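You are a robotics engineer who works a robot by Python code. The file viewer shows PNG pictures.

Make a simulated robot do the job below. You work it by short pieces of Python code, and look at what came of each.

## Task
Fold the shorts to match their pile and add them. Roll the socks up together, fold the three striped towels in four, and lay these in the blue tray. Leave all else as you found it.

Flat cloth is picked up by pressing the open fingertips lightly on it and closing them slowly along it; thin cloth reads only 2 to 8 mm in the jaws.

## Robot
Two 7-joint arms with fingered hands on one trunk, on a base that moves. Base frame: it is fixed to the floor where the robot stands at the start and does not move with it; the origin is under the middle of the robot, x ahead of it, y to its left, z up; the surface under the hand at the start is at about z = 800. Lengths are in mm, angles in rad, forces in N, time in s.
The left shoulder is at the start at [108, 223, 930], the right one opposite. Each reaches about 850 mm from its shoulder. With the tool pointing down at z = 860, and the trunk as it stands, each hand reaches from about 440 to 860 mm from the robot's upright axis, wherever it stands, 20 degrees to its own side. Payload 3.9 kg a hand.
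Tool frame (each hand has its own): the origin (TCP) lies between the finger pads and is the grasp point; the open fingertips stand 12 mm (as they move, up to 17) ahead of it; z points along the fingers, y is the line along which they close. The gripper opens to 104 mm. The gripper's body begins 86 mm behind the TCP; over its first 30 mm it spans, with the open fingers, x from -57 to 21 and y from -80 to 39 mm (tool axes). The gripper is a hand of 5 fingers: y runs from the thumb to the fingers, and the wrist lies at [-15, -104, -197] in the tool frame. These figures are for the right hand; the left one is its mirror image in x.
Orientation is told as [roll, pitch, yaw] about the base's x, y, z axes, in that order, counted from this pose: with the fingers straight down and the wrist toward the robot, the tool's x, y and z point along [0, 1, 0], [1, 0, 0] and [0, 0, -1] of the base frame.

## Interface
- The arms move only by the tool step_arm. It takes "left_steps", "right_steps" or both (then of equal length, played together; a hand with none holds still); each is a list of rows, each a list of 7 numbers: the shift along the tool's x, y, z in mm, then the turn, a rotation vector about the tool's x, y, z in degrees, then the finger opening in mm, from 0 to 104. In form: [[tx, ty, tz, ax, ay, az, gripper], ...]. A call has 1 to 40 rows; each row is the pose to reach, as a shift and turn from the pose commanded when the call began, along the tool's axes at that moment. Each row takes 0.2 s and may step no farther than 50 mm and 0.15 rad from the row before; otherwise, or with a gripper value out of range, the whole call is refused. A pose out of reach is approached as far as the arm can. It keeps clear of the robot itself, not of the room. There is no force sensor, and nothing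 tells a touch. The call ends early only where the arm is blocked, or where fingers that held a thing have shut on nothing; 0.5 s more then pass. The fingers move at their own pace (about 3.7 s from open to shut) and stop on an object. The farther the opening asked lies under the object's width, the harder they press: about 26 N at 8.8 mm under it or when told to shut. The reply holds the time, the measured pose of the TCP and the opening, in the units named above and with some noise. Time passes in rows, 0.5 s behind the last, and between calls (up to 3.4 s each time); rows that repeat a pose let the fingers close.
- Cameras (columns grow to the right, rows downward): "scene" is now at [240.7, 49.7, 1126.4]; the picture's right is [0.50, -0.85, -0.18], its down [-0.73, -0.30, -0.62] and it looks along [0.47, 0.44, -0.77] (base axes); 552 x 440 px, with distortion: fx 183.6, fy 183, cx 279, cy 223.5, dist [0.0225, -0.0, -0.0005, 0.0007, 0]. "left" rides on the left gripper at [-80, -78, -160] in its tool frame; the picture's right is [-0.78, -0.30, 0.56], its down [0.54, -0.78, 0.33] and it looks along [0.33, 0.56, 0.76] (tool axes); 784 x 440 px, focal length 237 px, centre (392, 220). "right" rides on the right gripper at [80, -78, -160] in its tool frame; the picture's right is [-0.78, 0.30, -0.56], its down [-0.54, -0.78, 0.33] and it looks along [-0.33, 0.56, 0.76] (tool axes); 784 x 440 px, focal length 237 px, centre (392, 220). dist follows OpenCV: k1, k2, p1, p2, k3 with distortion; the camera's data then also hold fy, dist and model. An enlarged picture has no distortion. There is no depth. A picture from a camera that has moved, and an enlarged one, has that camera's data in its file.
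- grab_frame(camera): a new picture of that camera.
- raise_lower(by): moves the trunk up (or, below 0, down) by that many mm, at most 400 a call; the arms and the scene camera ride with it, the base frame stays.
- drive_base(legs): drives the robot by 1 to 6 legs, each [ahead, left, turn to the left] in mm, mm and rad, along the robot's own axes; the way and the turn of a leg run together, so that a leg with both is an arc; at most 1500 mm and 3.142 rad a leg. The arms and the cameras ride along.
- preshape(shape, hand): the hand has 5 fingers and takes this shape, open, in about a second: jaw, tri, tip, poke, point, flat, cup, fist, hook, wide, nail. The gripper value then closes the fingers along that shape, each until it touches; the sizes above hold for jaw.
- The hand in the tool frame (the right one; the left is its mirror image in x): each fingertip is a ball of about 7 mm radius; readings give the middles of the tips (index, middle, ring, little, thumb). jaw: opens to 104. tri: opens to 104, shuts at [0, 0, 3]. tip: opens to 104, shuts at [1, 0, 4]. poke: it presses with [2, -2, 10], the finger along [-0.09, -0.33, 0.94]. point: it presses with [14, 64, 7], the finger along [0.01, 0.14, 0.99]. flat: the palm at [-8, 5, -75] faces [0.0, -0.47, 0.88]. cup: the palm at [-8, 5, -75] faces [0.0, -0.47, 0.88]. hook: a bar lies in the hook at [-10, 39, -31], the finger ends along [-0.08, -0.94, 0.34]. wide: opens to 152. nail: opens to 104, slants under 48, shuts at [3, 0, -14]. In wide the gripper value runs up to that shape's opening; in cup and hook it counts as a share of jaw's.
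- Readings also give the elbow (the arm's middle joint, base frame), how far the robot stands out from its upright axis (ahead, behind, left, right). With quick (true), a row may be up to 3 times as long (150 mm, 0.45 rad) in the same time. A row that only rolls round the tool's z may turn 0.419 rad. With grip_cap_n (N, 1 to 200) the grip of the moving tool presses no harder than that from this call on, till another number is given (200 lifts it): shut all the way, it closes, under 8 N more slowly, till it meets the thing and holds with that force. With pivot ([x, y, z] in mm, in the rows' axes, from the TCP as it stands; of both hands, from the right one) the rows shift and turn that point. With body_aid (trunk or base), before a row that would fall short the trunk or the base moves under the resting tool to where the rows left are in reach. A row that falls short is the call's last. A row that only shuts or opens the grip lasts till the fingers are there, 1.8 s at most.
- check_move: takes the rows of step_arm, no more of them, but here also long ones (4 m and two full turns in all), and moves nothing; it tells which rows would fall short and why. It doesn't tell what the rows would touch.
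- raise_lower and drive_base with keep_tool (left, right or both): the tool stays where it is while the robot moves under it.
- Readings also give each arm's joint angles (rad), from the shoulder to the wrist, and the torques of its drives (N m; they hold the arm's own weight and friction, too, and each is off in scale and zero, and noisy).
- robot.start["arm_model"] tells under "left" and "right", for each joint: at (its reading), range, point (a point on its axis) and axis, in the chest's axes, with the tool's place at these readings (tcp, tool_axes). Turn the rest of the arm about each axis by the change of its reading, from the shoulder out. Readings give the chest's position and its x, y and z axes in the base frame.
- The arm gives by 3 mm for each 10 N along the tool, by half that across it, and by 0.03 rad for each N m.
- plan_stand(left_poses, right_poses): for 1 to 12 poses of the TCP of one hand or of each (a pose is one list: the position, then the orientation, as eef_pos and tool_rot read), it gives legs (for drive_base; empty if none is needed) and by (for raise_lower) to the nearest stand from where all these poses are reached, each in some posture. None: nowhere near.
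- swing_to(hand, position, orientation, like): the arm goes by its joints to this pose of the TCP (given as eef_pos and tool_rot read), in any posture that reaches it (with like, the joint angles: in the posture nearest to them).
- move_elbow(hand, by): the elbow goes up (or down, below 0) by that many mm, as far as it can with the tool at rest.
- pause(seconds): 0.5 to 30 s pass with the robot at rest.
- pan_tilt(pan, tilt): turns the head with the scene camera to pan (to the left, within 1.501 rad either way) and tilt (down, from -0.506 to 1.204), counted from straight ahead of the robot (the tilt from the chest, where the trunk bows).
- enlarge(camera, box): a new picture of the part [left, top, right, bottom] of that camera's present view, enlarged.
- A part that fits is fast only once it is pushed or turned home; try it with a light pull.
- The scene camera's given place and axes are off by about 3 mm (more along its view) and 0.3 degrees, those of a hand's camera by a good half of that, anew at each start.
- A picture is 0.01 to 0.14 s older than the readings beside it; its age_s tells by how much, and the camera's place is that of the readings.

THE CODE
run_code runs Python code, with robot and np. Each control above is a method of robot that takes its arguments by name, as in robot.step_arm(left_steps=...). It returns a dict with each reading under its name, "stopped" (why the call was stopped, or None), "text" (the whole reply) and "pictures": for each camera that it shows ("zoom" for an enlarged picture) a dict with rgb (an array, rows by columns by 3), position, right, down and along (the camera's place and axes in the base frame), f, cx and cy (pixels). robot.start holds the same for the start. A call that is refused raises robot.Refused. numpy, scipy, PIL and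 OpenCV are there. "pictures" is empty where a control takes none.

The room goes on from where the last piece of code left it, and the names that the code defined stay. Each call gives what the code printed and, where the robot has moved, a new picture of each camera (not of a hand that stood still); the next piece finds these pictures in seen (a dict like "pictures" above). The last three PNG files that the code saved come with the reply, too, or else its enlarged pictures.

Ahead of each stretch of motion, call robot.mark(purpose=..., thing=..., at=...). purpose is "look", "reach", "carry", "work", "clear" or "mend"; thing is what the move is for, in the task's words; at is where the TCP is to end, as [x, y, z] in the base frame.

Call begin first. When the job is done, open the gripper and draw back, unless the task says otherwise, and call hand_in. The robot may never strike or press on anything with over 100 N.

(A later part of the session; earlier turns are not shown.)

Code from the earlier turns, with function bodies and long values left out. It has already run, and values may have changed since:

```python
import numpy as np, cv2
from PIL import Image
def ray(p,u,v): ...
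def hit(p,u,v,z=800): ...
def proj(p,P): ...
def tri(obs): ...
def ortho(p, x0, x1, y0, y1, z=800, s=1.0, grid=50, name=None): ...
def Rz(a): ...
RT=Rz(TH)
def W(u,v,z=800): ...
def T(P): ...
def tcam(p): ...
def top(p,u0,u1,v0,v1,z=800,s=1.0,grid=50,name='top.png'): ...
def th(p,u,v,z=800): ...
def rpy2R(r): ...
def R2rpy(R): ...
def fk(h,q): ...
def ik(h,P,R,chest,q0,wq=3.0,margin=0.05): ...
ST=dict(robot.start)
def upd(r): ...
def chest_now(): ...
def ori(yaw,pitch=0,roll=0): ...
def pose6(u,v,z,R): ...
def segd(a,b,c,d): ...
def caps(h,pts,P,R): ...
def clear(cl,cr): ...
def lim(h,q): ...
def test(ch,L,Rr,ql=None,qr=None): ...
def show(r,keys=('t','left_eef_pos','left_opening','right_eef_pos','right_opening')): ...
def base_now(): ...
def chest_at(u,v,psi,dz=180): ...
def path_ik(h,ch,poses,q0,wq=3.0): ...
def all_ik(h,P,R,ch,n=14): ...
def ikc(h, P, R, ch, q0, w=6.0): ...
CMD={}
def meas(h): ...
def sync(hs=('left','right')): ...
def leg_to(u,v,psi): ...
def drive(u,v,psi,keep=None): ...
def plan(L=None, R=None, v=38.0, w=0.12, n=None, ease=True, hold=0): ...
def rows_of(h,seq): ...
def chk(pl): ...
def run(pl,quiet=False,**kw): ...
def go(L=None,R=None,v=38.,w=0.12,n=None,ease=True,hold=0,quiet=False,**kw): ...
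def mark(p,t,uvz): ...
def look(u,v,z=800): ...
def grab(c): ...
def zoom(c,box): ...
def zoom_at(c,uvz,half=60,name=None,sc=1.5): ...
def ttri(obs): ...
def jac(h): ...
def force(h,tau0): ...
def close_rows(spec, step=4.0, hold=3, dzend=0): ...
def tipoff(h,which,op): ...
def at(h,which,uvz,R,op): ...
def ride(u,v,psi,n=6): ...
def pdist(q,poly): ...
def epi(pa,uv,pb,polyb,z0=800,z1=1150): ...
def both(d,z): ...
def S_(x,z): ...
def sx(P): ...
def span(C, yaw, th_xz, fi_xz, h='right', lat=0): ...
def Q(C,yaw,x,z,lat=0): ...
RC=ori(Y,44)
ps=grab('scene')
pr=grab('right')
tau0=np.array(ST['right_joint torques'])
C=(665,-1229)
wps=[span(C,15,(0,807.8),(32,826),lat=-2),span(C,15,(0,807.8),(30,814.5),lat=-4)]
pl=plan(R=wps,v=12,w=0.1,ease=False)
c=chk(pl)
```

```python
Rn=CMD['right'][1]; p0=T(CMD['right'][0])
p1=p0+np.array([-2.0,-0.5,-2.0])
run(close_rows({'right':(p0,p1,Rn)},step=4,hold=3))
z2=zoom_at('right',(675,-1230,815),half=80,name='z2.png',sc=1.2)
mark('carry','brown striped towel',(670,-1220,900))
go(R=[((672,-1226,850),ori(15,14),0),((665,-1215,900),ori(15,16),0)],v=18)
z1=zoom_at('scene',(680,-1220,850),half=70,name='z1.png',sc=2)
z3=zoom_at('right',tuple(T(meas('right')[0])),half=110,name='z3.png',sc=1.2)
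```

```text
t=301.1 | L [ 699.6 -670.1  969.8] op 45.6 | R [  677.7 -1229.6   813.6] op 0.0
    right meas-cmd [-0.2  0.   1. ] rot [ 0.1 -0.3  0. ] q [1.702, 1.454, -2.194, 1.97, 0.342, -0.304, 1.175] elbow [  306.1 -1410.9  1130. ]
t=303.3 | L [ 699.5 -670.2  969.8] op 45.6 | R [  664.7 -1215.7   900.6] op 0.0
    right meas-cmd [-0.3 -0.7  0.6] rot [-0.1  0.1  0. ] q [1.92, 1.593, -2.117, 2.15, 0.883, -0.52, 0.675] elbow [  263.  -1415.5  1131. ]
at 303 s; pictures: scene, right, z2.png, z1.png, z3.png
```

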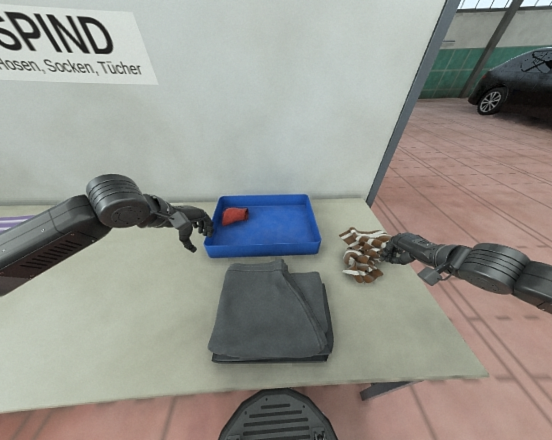

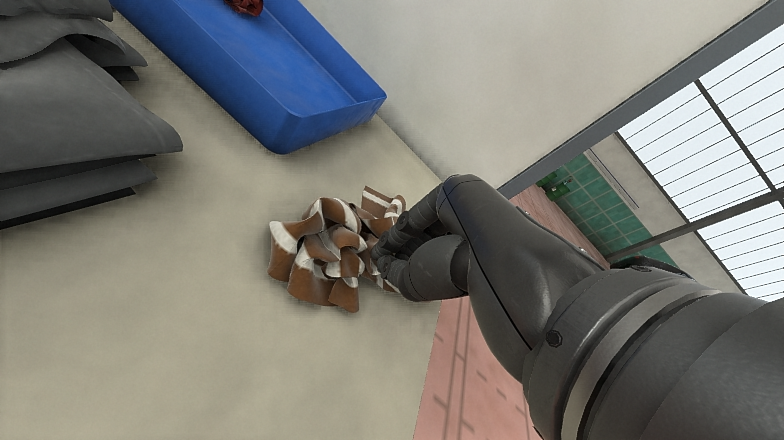

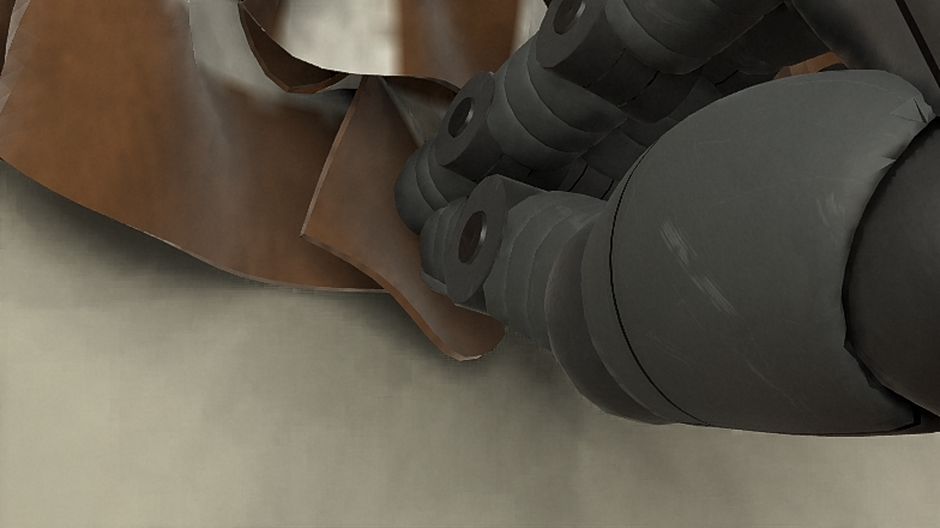

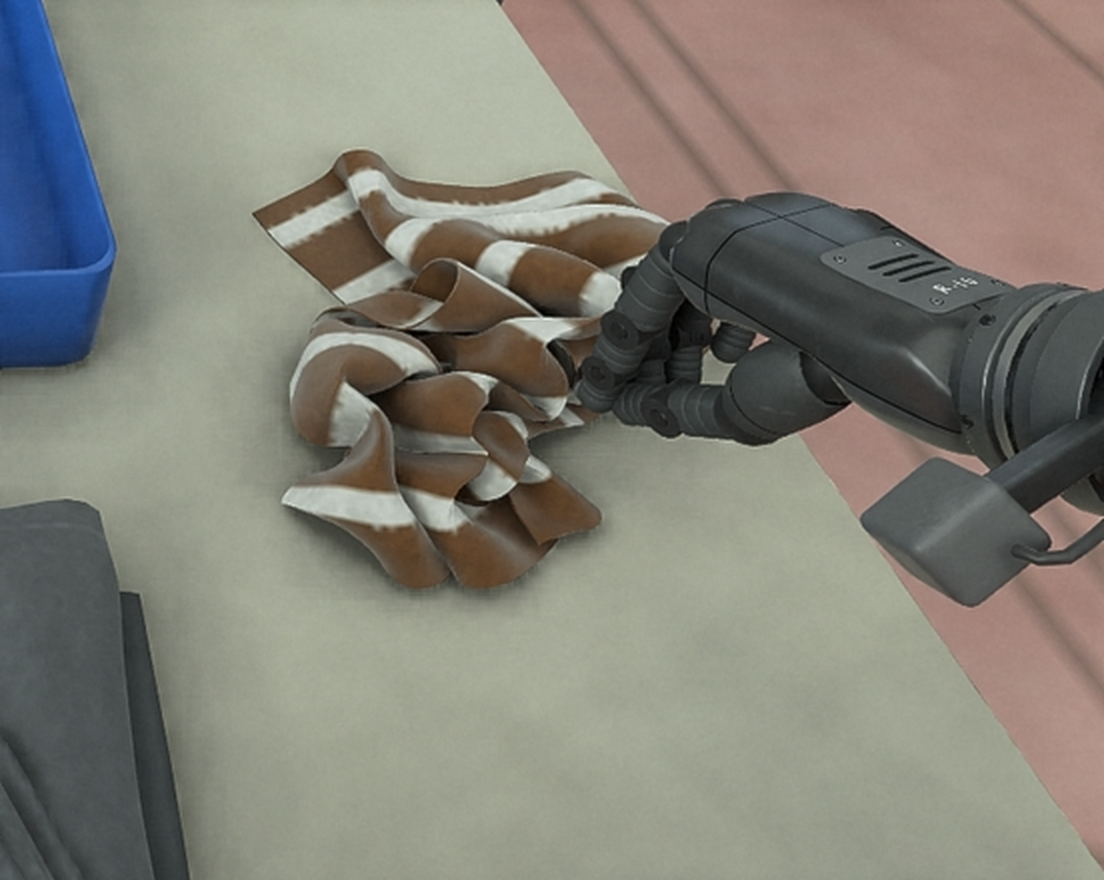

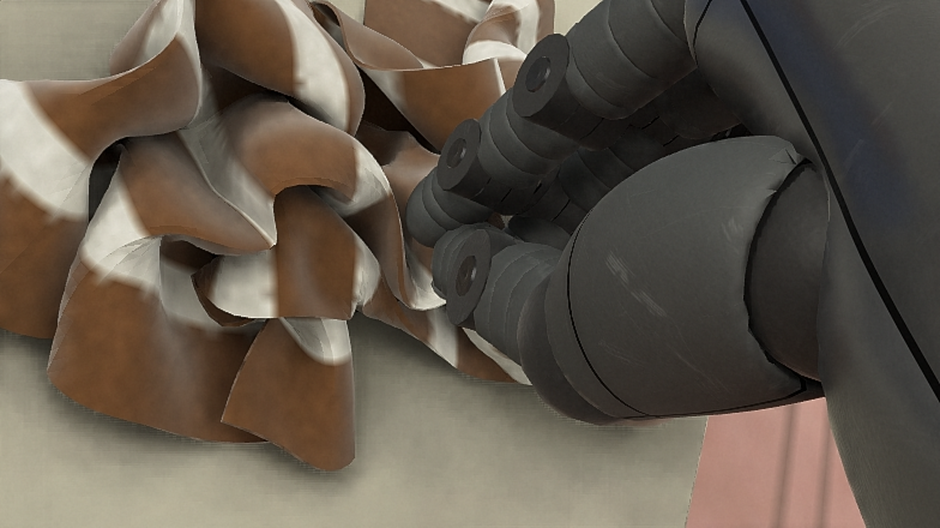

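```python
zs=zoom_at('scene',(840,-1190,810),half=40,name='z1.png',sc=2)
top(zs,760,940,-1290,-1100,z=803,s=4,grid=20,name='top.png')
zr=zoom_at('right',(850,-1180,805),half=50,name='z2.png',sc=1.4)
```

```text
at 303 s; pictures: z1.png, top.png, z2.png
```

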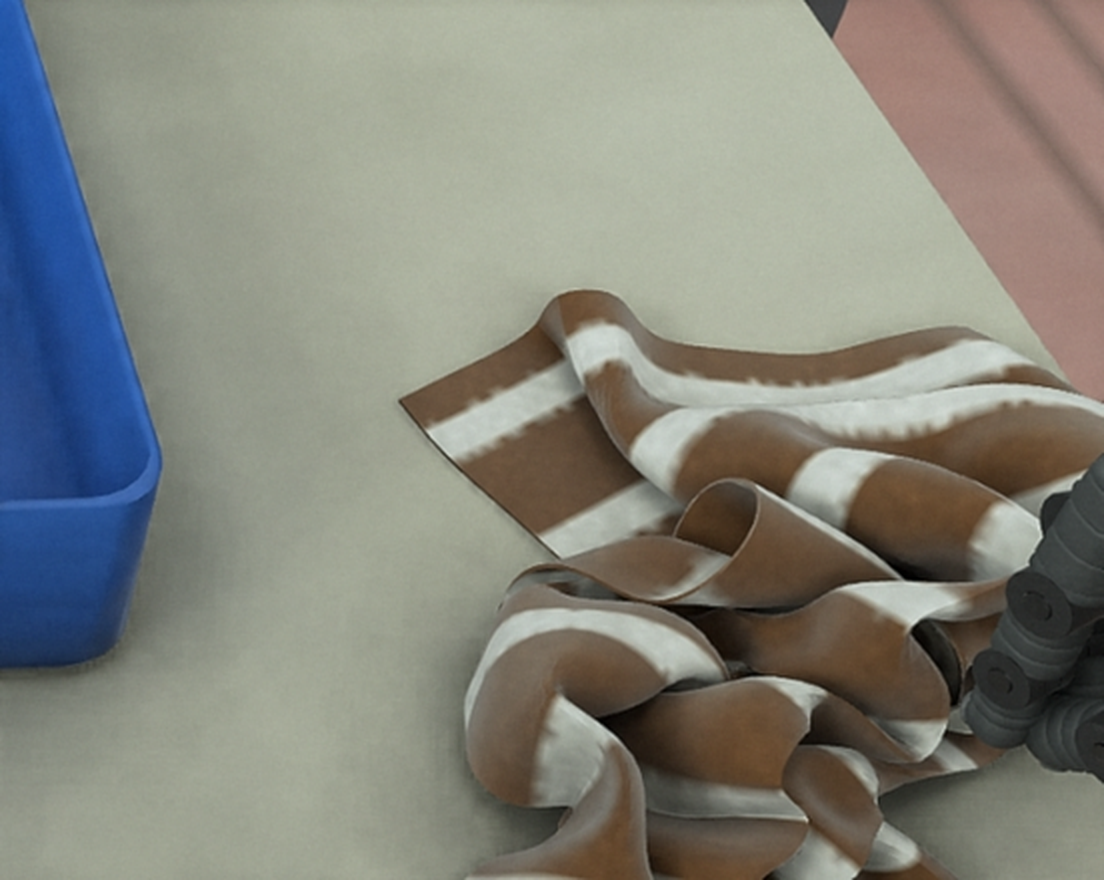

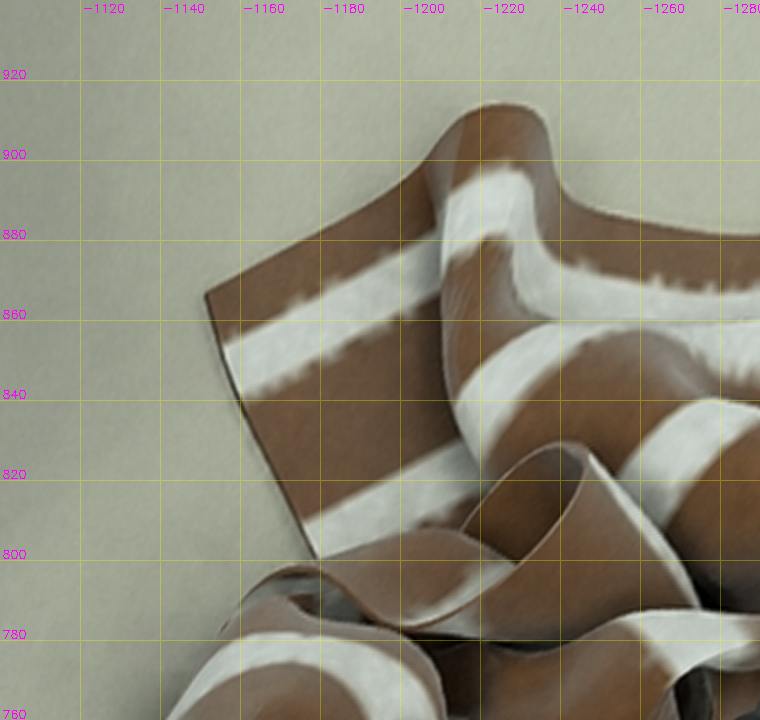

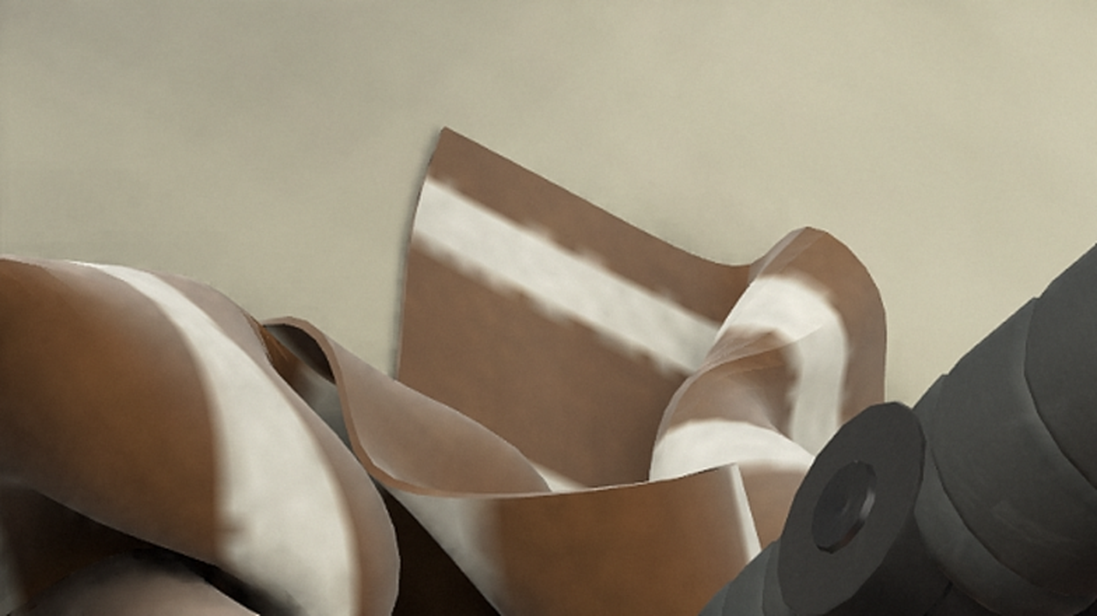

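```python
RB=ori(50,1.2); PB=(841,-1185,808.7)
mark('mend','brown striped towel',PB)
pl=plan(R=[((790,-1195,895),ori(38,6),30),((839,-1186,850),RB,38),((841,-1185,822),RB,38)],v=30,w=0.1)
c=chk(pl)
if 'short' not in c['text']:
    run(pl); tau0=np.array(ST['right_joint torques'])
z1=zoom_at('scene',(840,-1190,810),half=40,name='z1.png',sc=2)
z2=zoom_at('right',(841,-1185,805),half=110,name='z2.png',sc=1.5)
```

```text
CHECK: every row is in reach
right fingertips at the last pose, as now bent (base frame): [[1229.0, -759.0, 818.0], [1247.0, -769.0, 819.0], [1262.0, -771.0, 822.0], [1276.0, -774.0, 835.0], [1235.0, -768.0, 821.0]]
t=306.4 | L [ 700.2 -669.8  969.5] op 45.6 | R [  840.8 -1185.5   822.7] op 37.2
    right meas-cmd [-0.2 -0.5  0.7] rot [-0.1 -0.1  0. ] q [1.503, 0.794, -1.752, 0.951, 2.229, -0.836, -1.002] elbow [  490.6 -1305.1  1102. ]
at 306 s; pictures: scene, right, z1.png, z2.png
```

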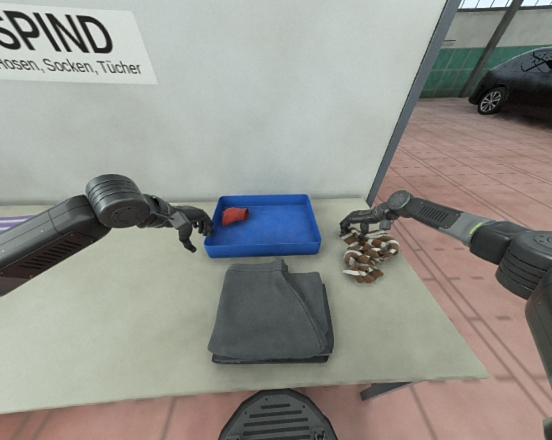

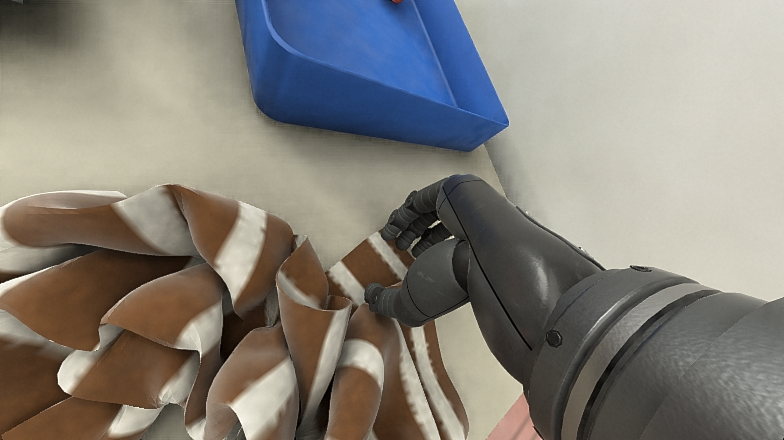

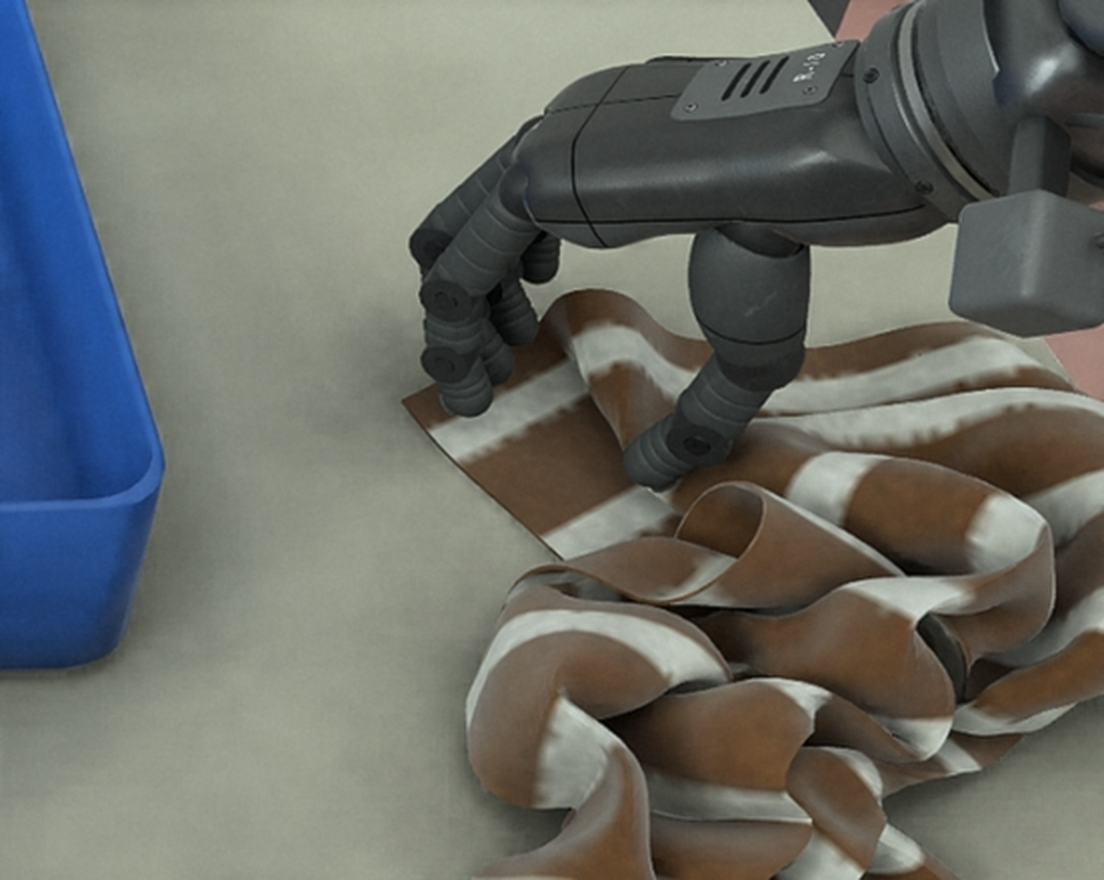

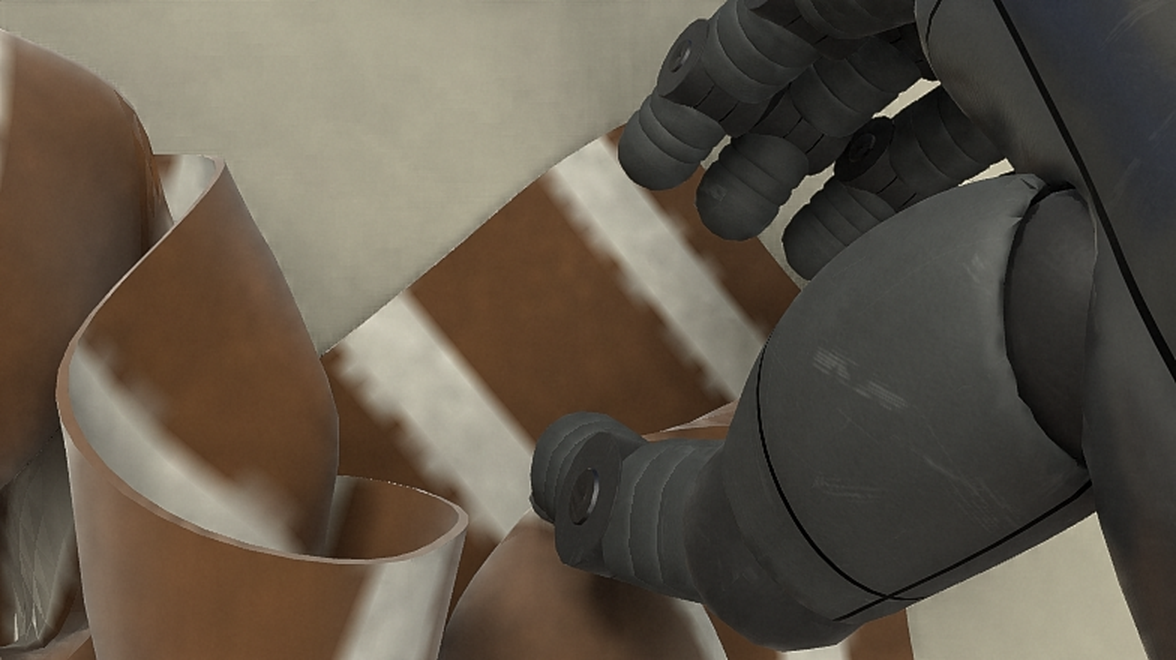

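```python
RB=ori(37,1.2); PB=(838,-1182,808.5)
go(R=[((838,-1181,817),RB,38),(PB,RB,38)],v=6,w=0.1,ease=False); print(force('right',tau0))
z2=zoom_at('right',(841,-1185,805),half=110,name='z2.png',sc=1.2)
run(close_rows({'right':(PB,PB,RB)},step=4,hold=3))
z1=zoom_at('scene',(840,-1190,810),half=40,name='z1.png',sc=2)
z3=zoom_at('right',(841,-1185,805),half=110,name='z3.png',sc=1.2)
```

```text
t=307.5 | L [ 699.5 -669.6  969.9] op 45.6 | R [  838.1 -1182.9   812.8] op 37.8
    right meas-cmd [ 0.1 -0.9  4.3] rot [ 0.  -0.2 -0.1] q [1.566, 0.84, -1.908, 1.117, 2.107, -0.604, -0.635] elbow [  481.1 -1317.4  1116. ]
[-5.1 -1.1  9.3]
t=311.5 | L [ 699.8 -669.8  969.7] op 45.6 | R [  838.6 -1183.1   812. ] op 4.8
    right meas-cmd [ 0.6 -1.1  3.5] rot [ 0.2 -0.2 -0.1] q [1.562, 0.841, -1.902, 1.117, 2.11, -0.6, -0.641] elbow [  481.1 -1317.4  1115. ]
at 311 s; pictures: scene, right, z2.png, z1.png, z3.png
```

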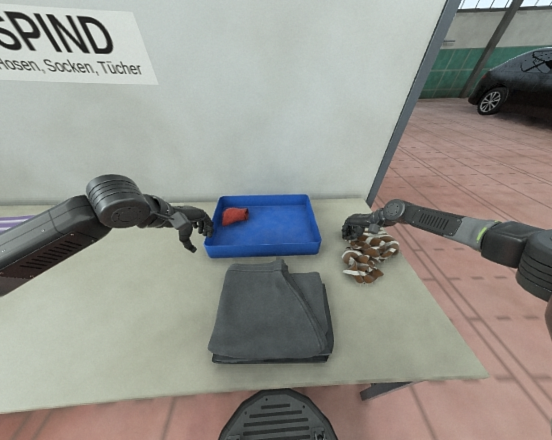

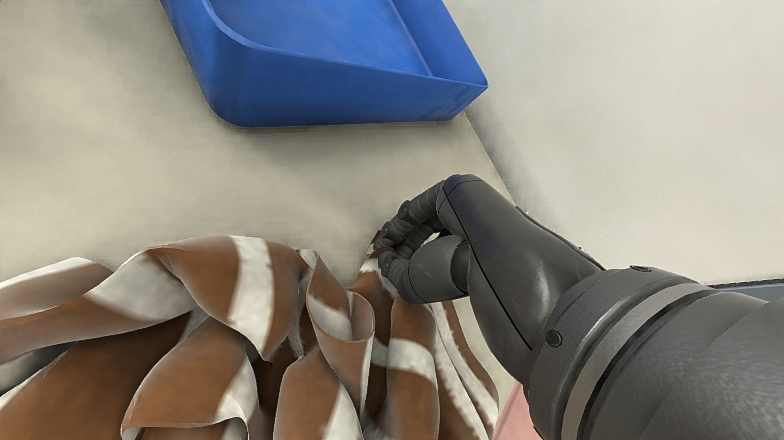

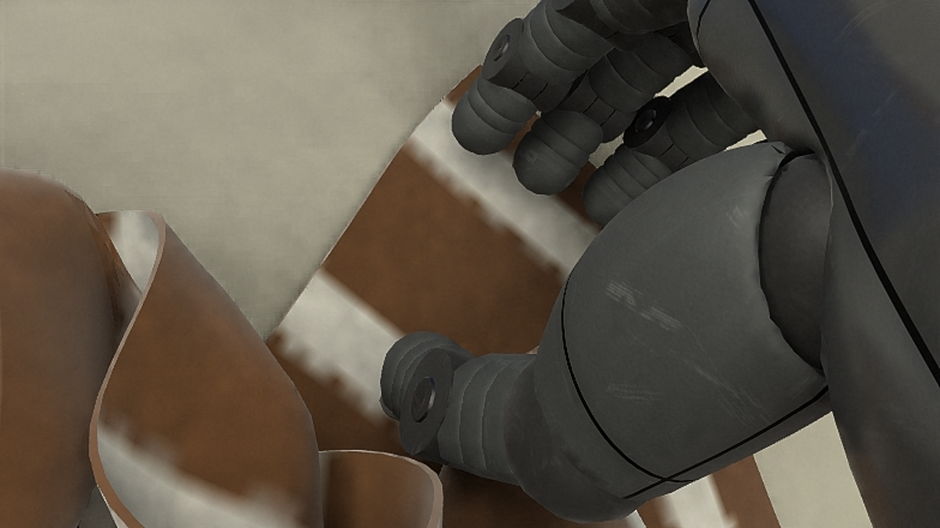

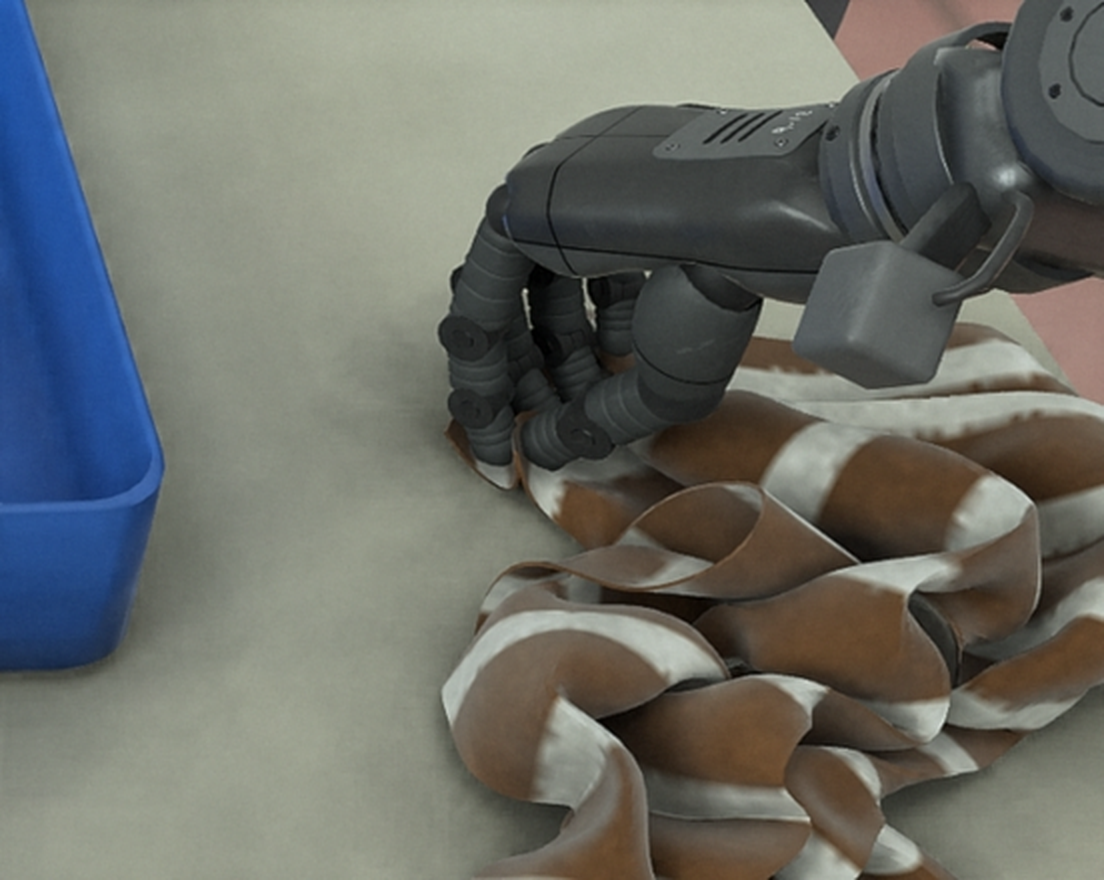

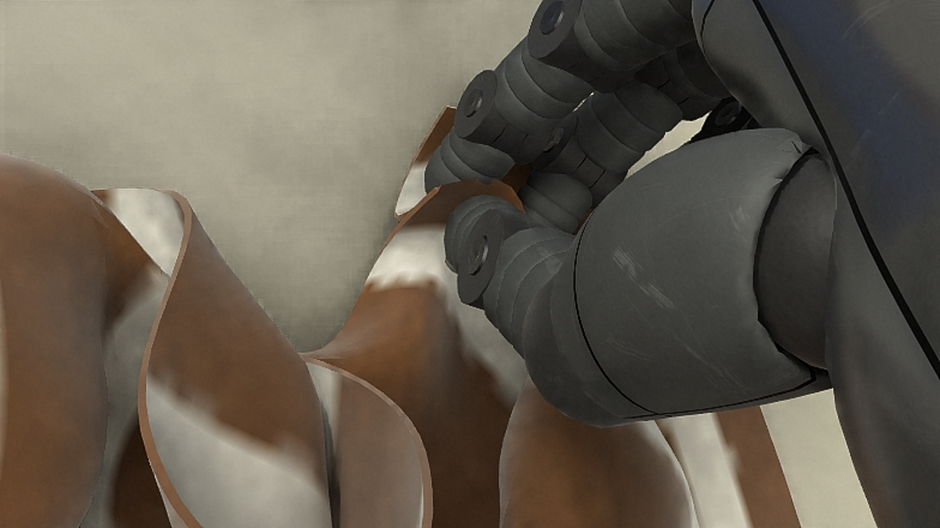

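```python
mark('carry','brown striped towel',(720,-1060,1320))
pl=plan(R=[((830,-1186,870),ori(35,5),0),((780,-1195,1060),ori(25,25),0),((735,-1170,1260),ori(15,48),0),((720,-1060,1320),ori(15,55),0)],v=32,w=0.1)
c=chk(pl)
if 'short' not in c['text']:
    run(pl); look(720,-1000,1080)
ps=grab('scene'); Image.fromarray(ps['rgb']).resize((1104,880),Image.LANCZOS).save('s.png')
```

```text
CHECK: every row is in reach
right fingertips at the last pose, as now bent (base frame): [[1077.0, -686.0, 1327.0], [1088.0, -702.0, 1327.0], [1095.0, -718.0, 1325.0], [1097.0, -736.0, 1334.0], [1074.0, -698.0, 1322.0]]
t=317.1 | L [ 699.7 -669.7  969.8] op 45.6 | R [  719.9 -1060.4  1320.3] op 3.4
    right meas-cmd [-0.1 -0.4  0.3] rot [ 0.2  0.1 -0. ] q [2.426, 1.14, -1.702, 2.14, 0.836, -0.853, 1.196] elbow [  361.7 -1376.8  1247. ]
at 320 s; pictures: scene, right, s.png
```

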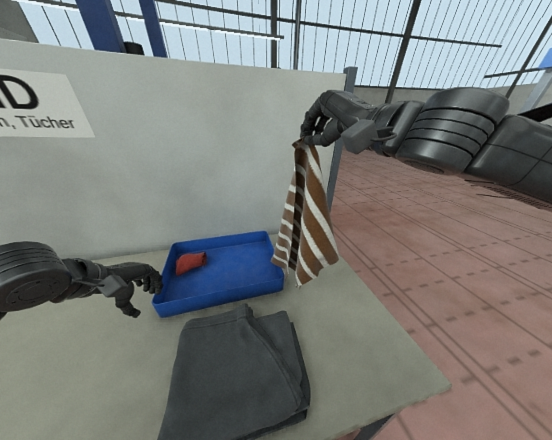

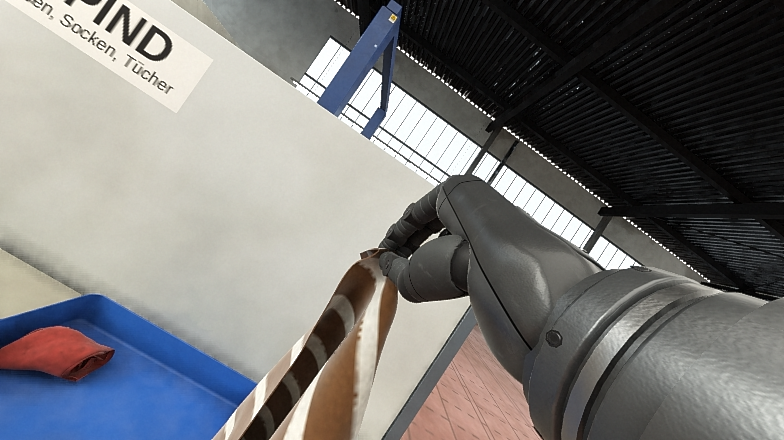

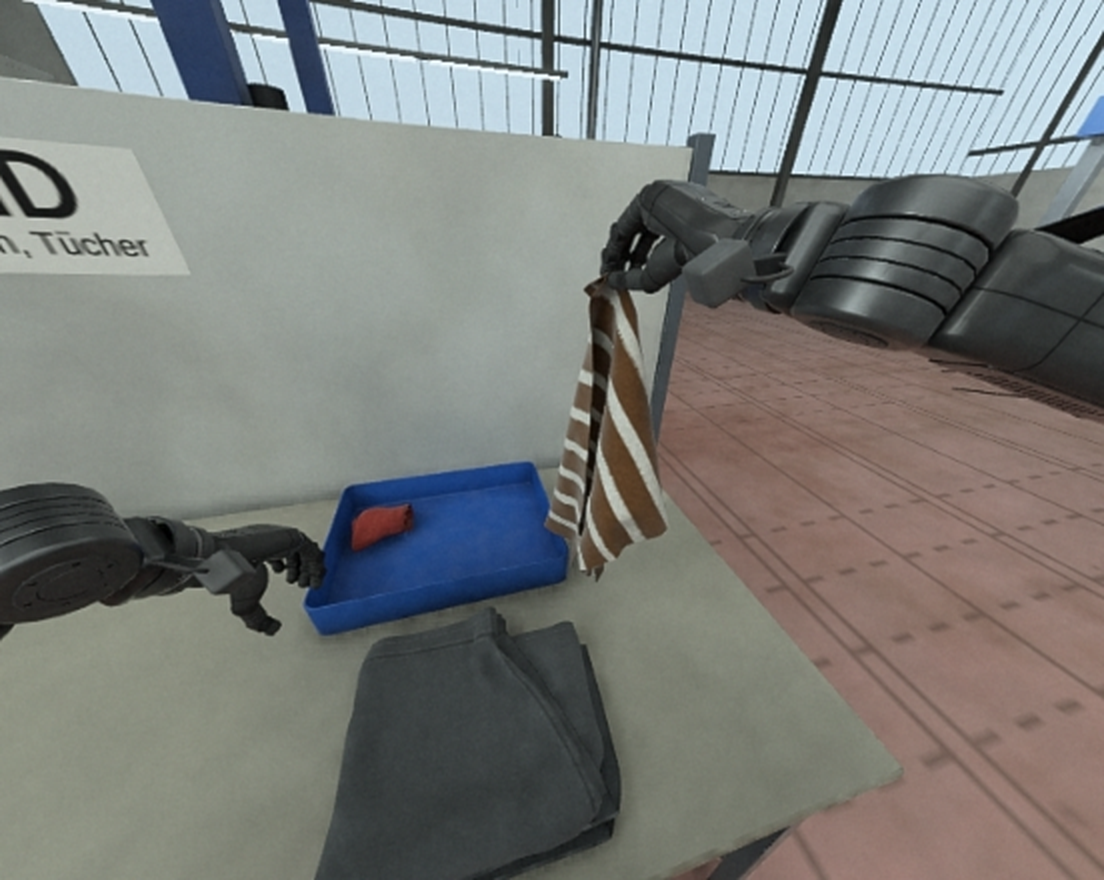

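```python
za=zoom_at('scene',(720,-1040,1080),half=110,name='z1.png',sc=2)
pl_=grab('left'); Image.fromarray(pl_['rgb']).resize((1176,660),Image.LANCZOS).save('l.png')
print(proj(pl_,W(720,-1040,1050)), base_now())
```

```text
[[ 711.6 -378.9]] (np.float64(217.7893648946255), np.float64(-866.3034586903111), np.float64(0.9759902665215184))
at 321 s; pictures: z1.png, l.png
```

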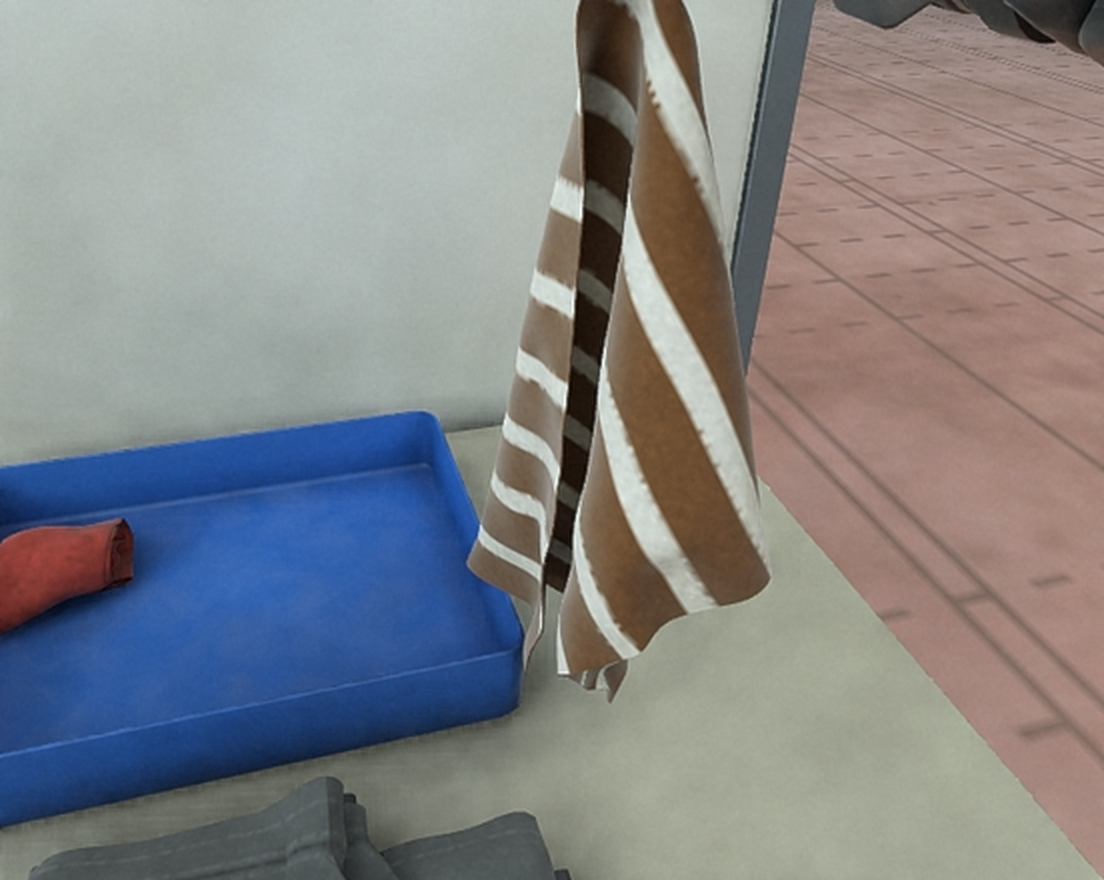

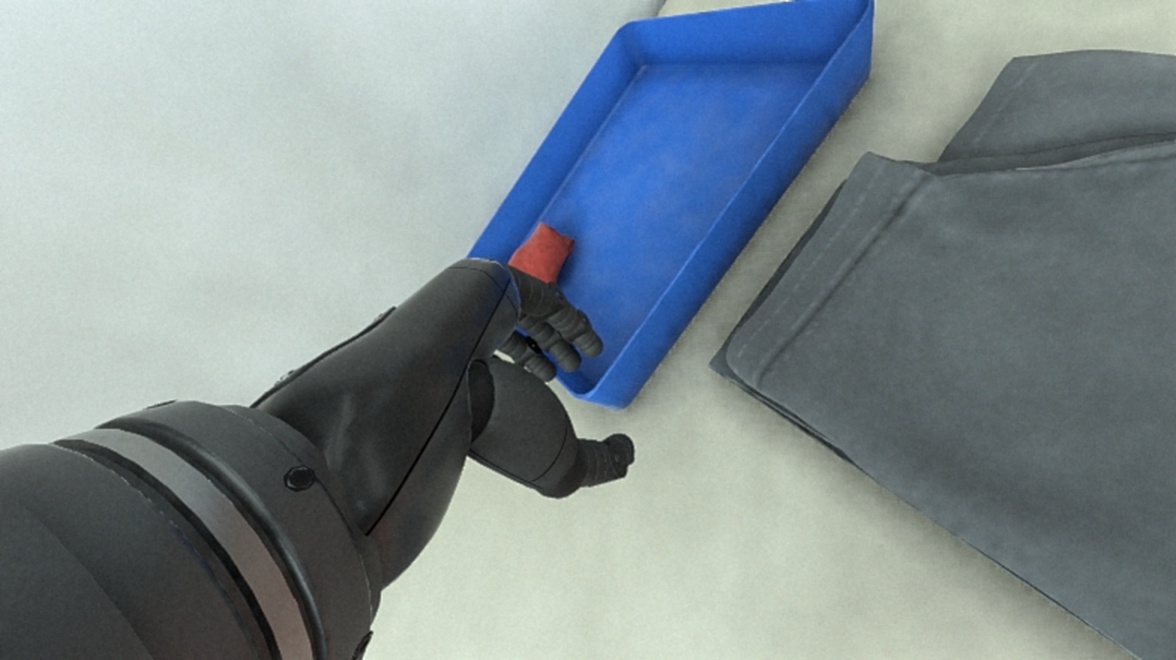

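```python
mark('carry','brown striped towel',(672,-484,1320))
ride(170,-290,0,4)
drive(170,-290,0); look(680,-400,1030); sync()
za=zoom_at('scene',(680,-470,1060),half=110,name='z1.png',sc=2)
```

```text
[ 200.8 -674.3] [array([ 683.8, -480.4,  969.8]), array([ 701.8, -871.3, 1320.3])]
[ 184.8 -482.2] [array([ 669. , -291.1,  969.8]), array([ 684.7, -682. , 1320.3])]
[ 170. -290.] [array([ 655.2, -101.7,  969.8]), array([ 668.7, -492.7, 1320.3])]
t=324.6 | L [ 661.3 -103.6  969.9] op 45.6 | R [ 673.7 -494.5 1319.8] op 3.4
base [ 170.8 -287.8   -0.3]
at 327 s; pictures: scene, right, left, z1.png
```

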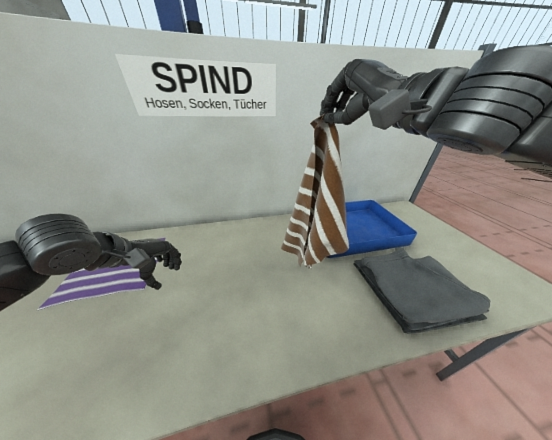

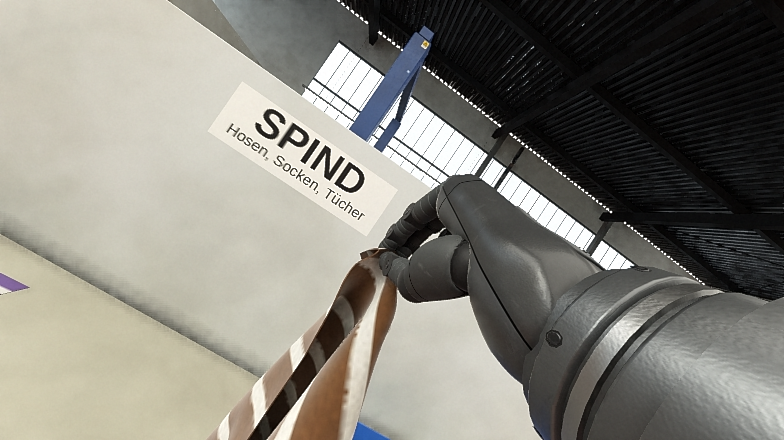

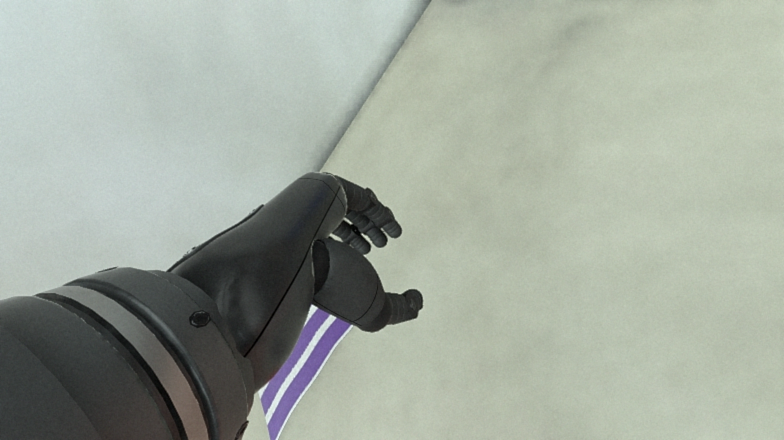

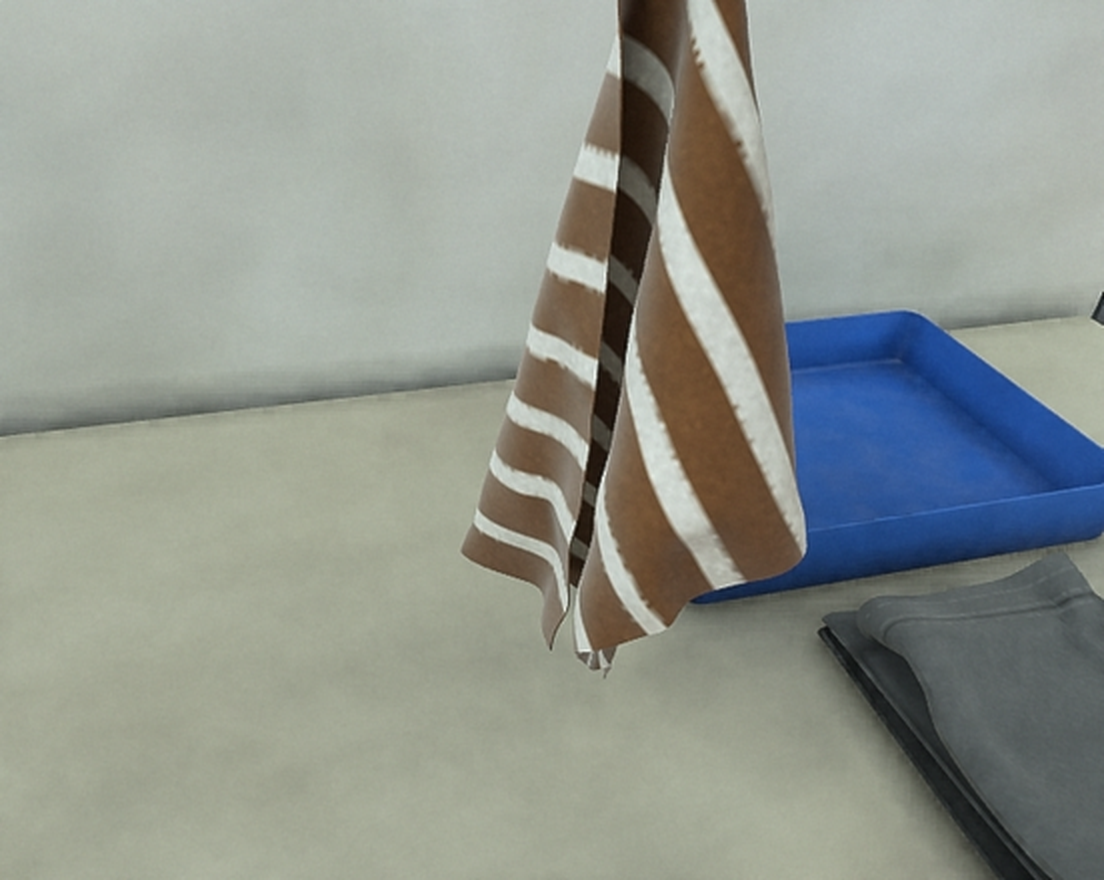

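```python
P=T(meas('right')[0]); print(P)
for nm,(u,v) in dict(B=(552,650),fold=(462,553),low=(605,678),rfold=(805,550),nfold=(585,652)).items():
    print(nm,[tuple(th(za,u/2,v/2,z).round().astype(int).tolist()) for z in (850,900,950,1000)])
zb=zoom_at('scene',tuple(th(za,552/2,600/2,930)),half=40,name='z2.png',sc=2)
zc=zoom_at('scene',(680,-480,1240),half=70,name='z3.png',sc=2)
```

```text
[ 673.4 -493.4 1320. ]
B [(712, -494, 850), (671, -476, 900), (630, -458, 950), (588, -440, 1000)]
fold [(825, -455, 850), (773, -441, 900), (721, -427, 950), (668, -412, 1000)]
low [(680, -523, 850), (642, -502, 900), (604, -481, 950), (565, -460, 1000)]
rfold [(770, -731, 850), (723, -690, 900), (676, -650, 950), (629, -609, 1000)]
nfold [(705, -517, 850), (665, -497, 900), (624, -477, 950), (583, -456, 1000)]
at 331 s; pictures: z2.png, z3.png
```

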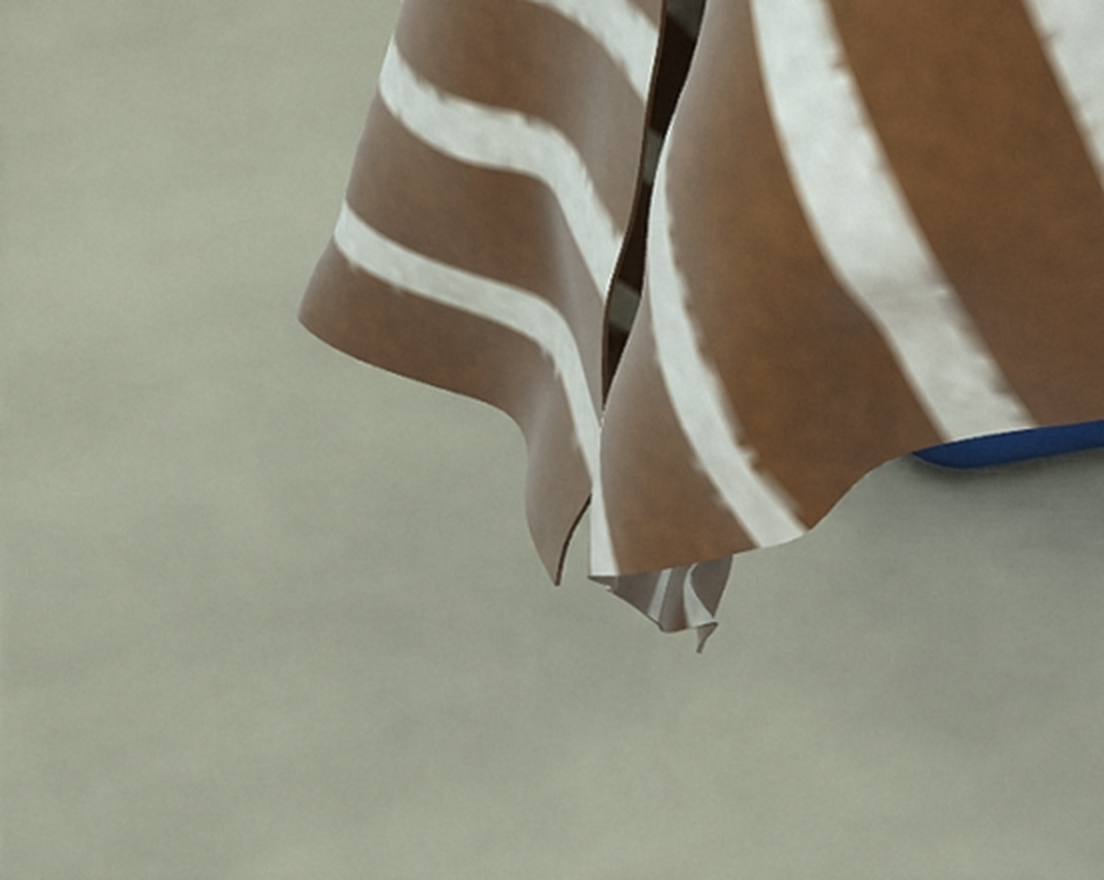

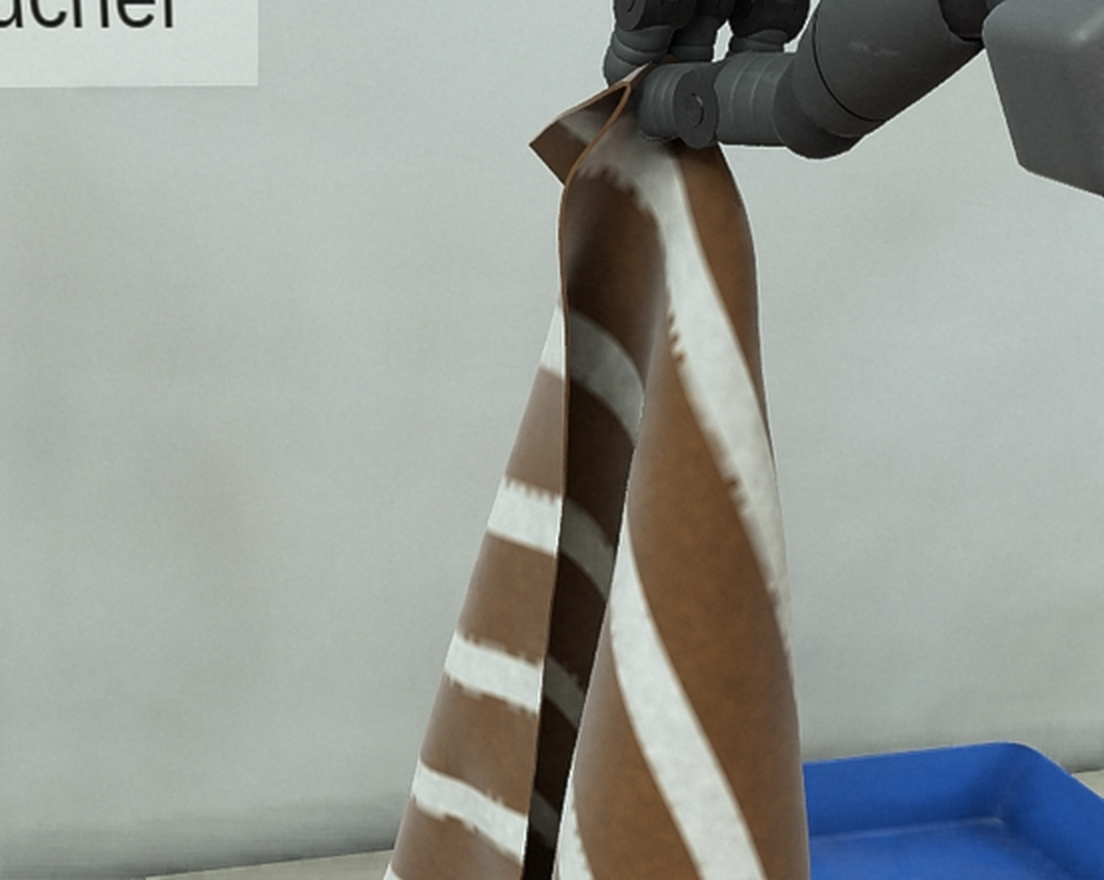

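```python
def Rzy(z,y):
    z=np.array(z,float); z/=np.linalg.norm(z); y=np.array(y,float); y-=z*(y@z); y/=np.linalg.norm(y)
    return RT@np.stack([np.cross(y,z),y,z],1)
def dv(yaw,el=0): return np.array([np.cos(np.radians(yaw))*np.cos(np.radians(el)),np.sin(np.radians(yaw))*np.cos(np.radians(el)),np.sin(np.radians(el))])
def shake_hand(h,yaw,el=0):  # fingers level, index on top
    return Rzy(dv(yaw,el),dv(yaw+(90 if h=='left' else -90)))
RL=shake_hand('left',-40,-5); RR=ori(-20,50)
ch=chest_now()
for h,P,R in (('left',(680,-290,990),RL),('left',(800,-390,985),RL),('right',(780,-400,1380),RR)):
    q,e,pts=ikc(h,W(*P),R,ch,np.array(ST[h+'_joint angles'])); print(h,q.round(2),round(e,1),T(pts[3]))
pl=plan(L=[((675,-270,990),RL,60)],R=[((780,-400,1380),RR,0)],v=25,w=0.11)
c=chk(pl); print(len(pl['left']))
```

```text
left [ 0.3  0.1 -0.7  2.1 -0.7 -1.   2.2] 0.1 [288.6 -61.4 821.8]
left [ 0.7 -0.1 -0.8  1.5 -0.8 -1.   2.5] 0.1 [ 406.4 -117.2  885.8]
right [ 2.2  0.3 -1.5  1.4  0.6 -1.6  1.2] 0.1 [ 459.3 -600.  1317.8]
CHECK: every row is in reach
left fingertips at the last pose, as now bent (base frame): [[740.0, 40.0, 996.0], [739.0, 40.0, 979.0], [734.0, 43.0, 963.0], [722.0, 48.0, 948.0], [721.0, -18.0, 990.0]]
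right fingertips at the last pose, as now bent (base frame): [[884.0, -63.0, 1387.0], [883.0, -77.0, 1385.0], [878.0, -94.0, 1383.0], [871.0, -109.0, 1393.0], [874.0, -67.0, 1381.0]]
21
at 331 s; pictures: scene
```

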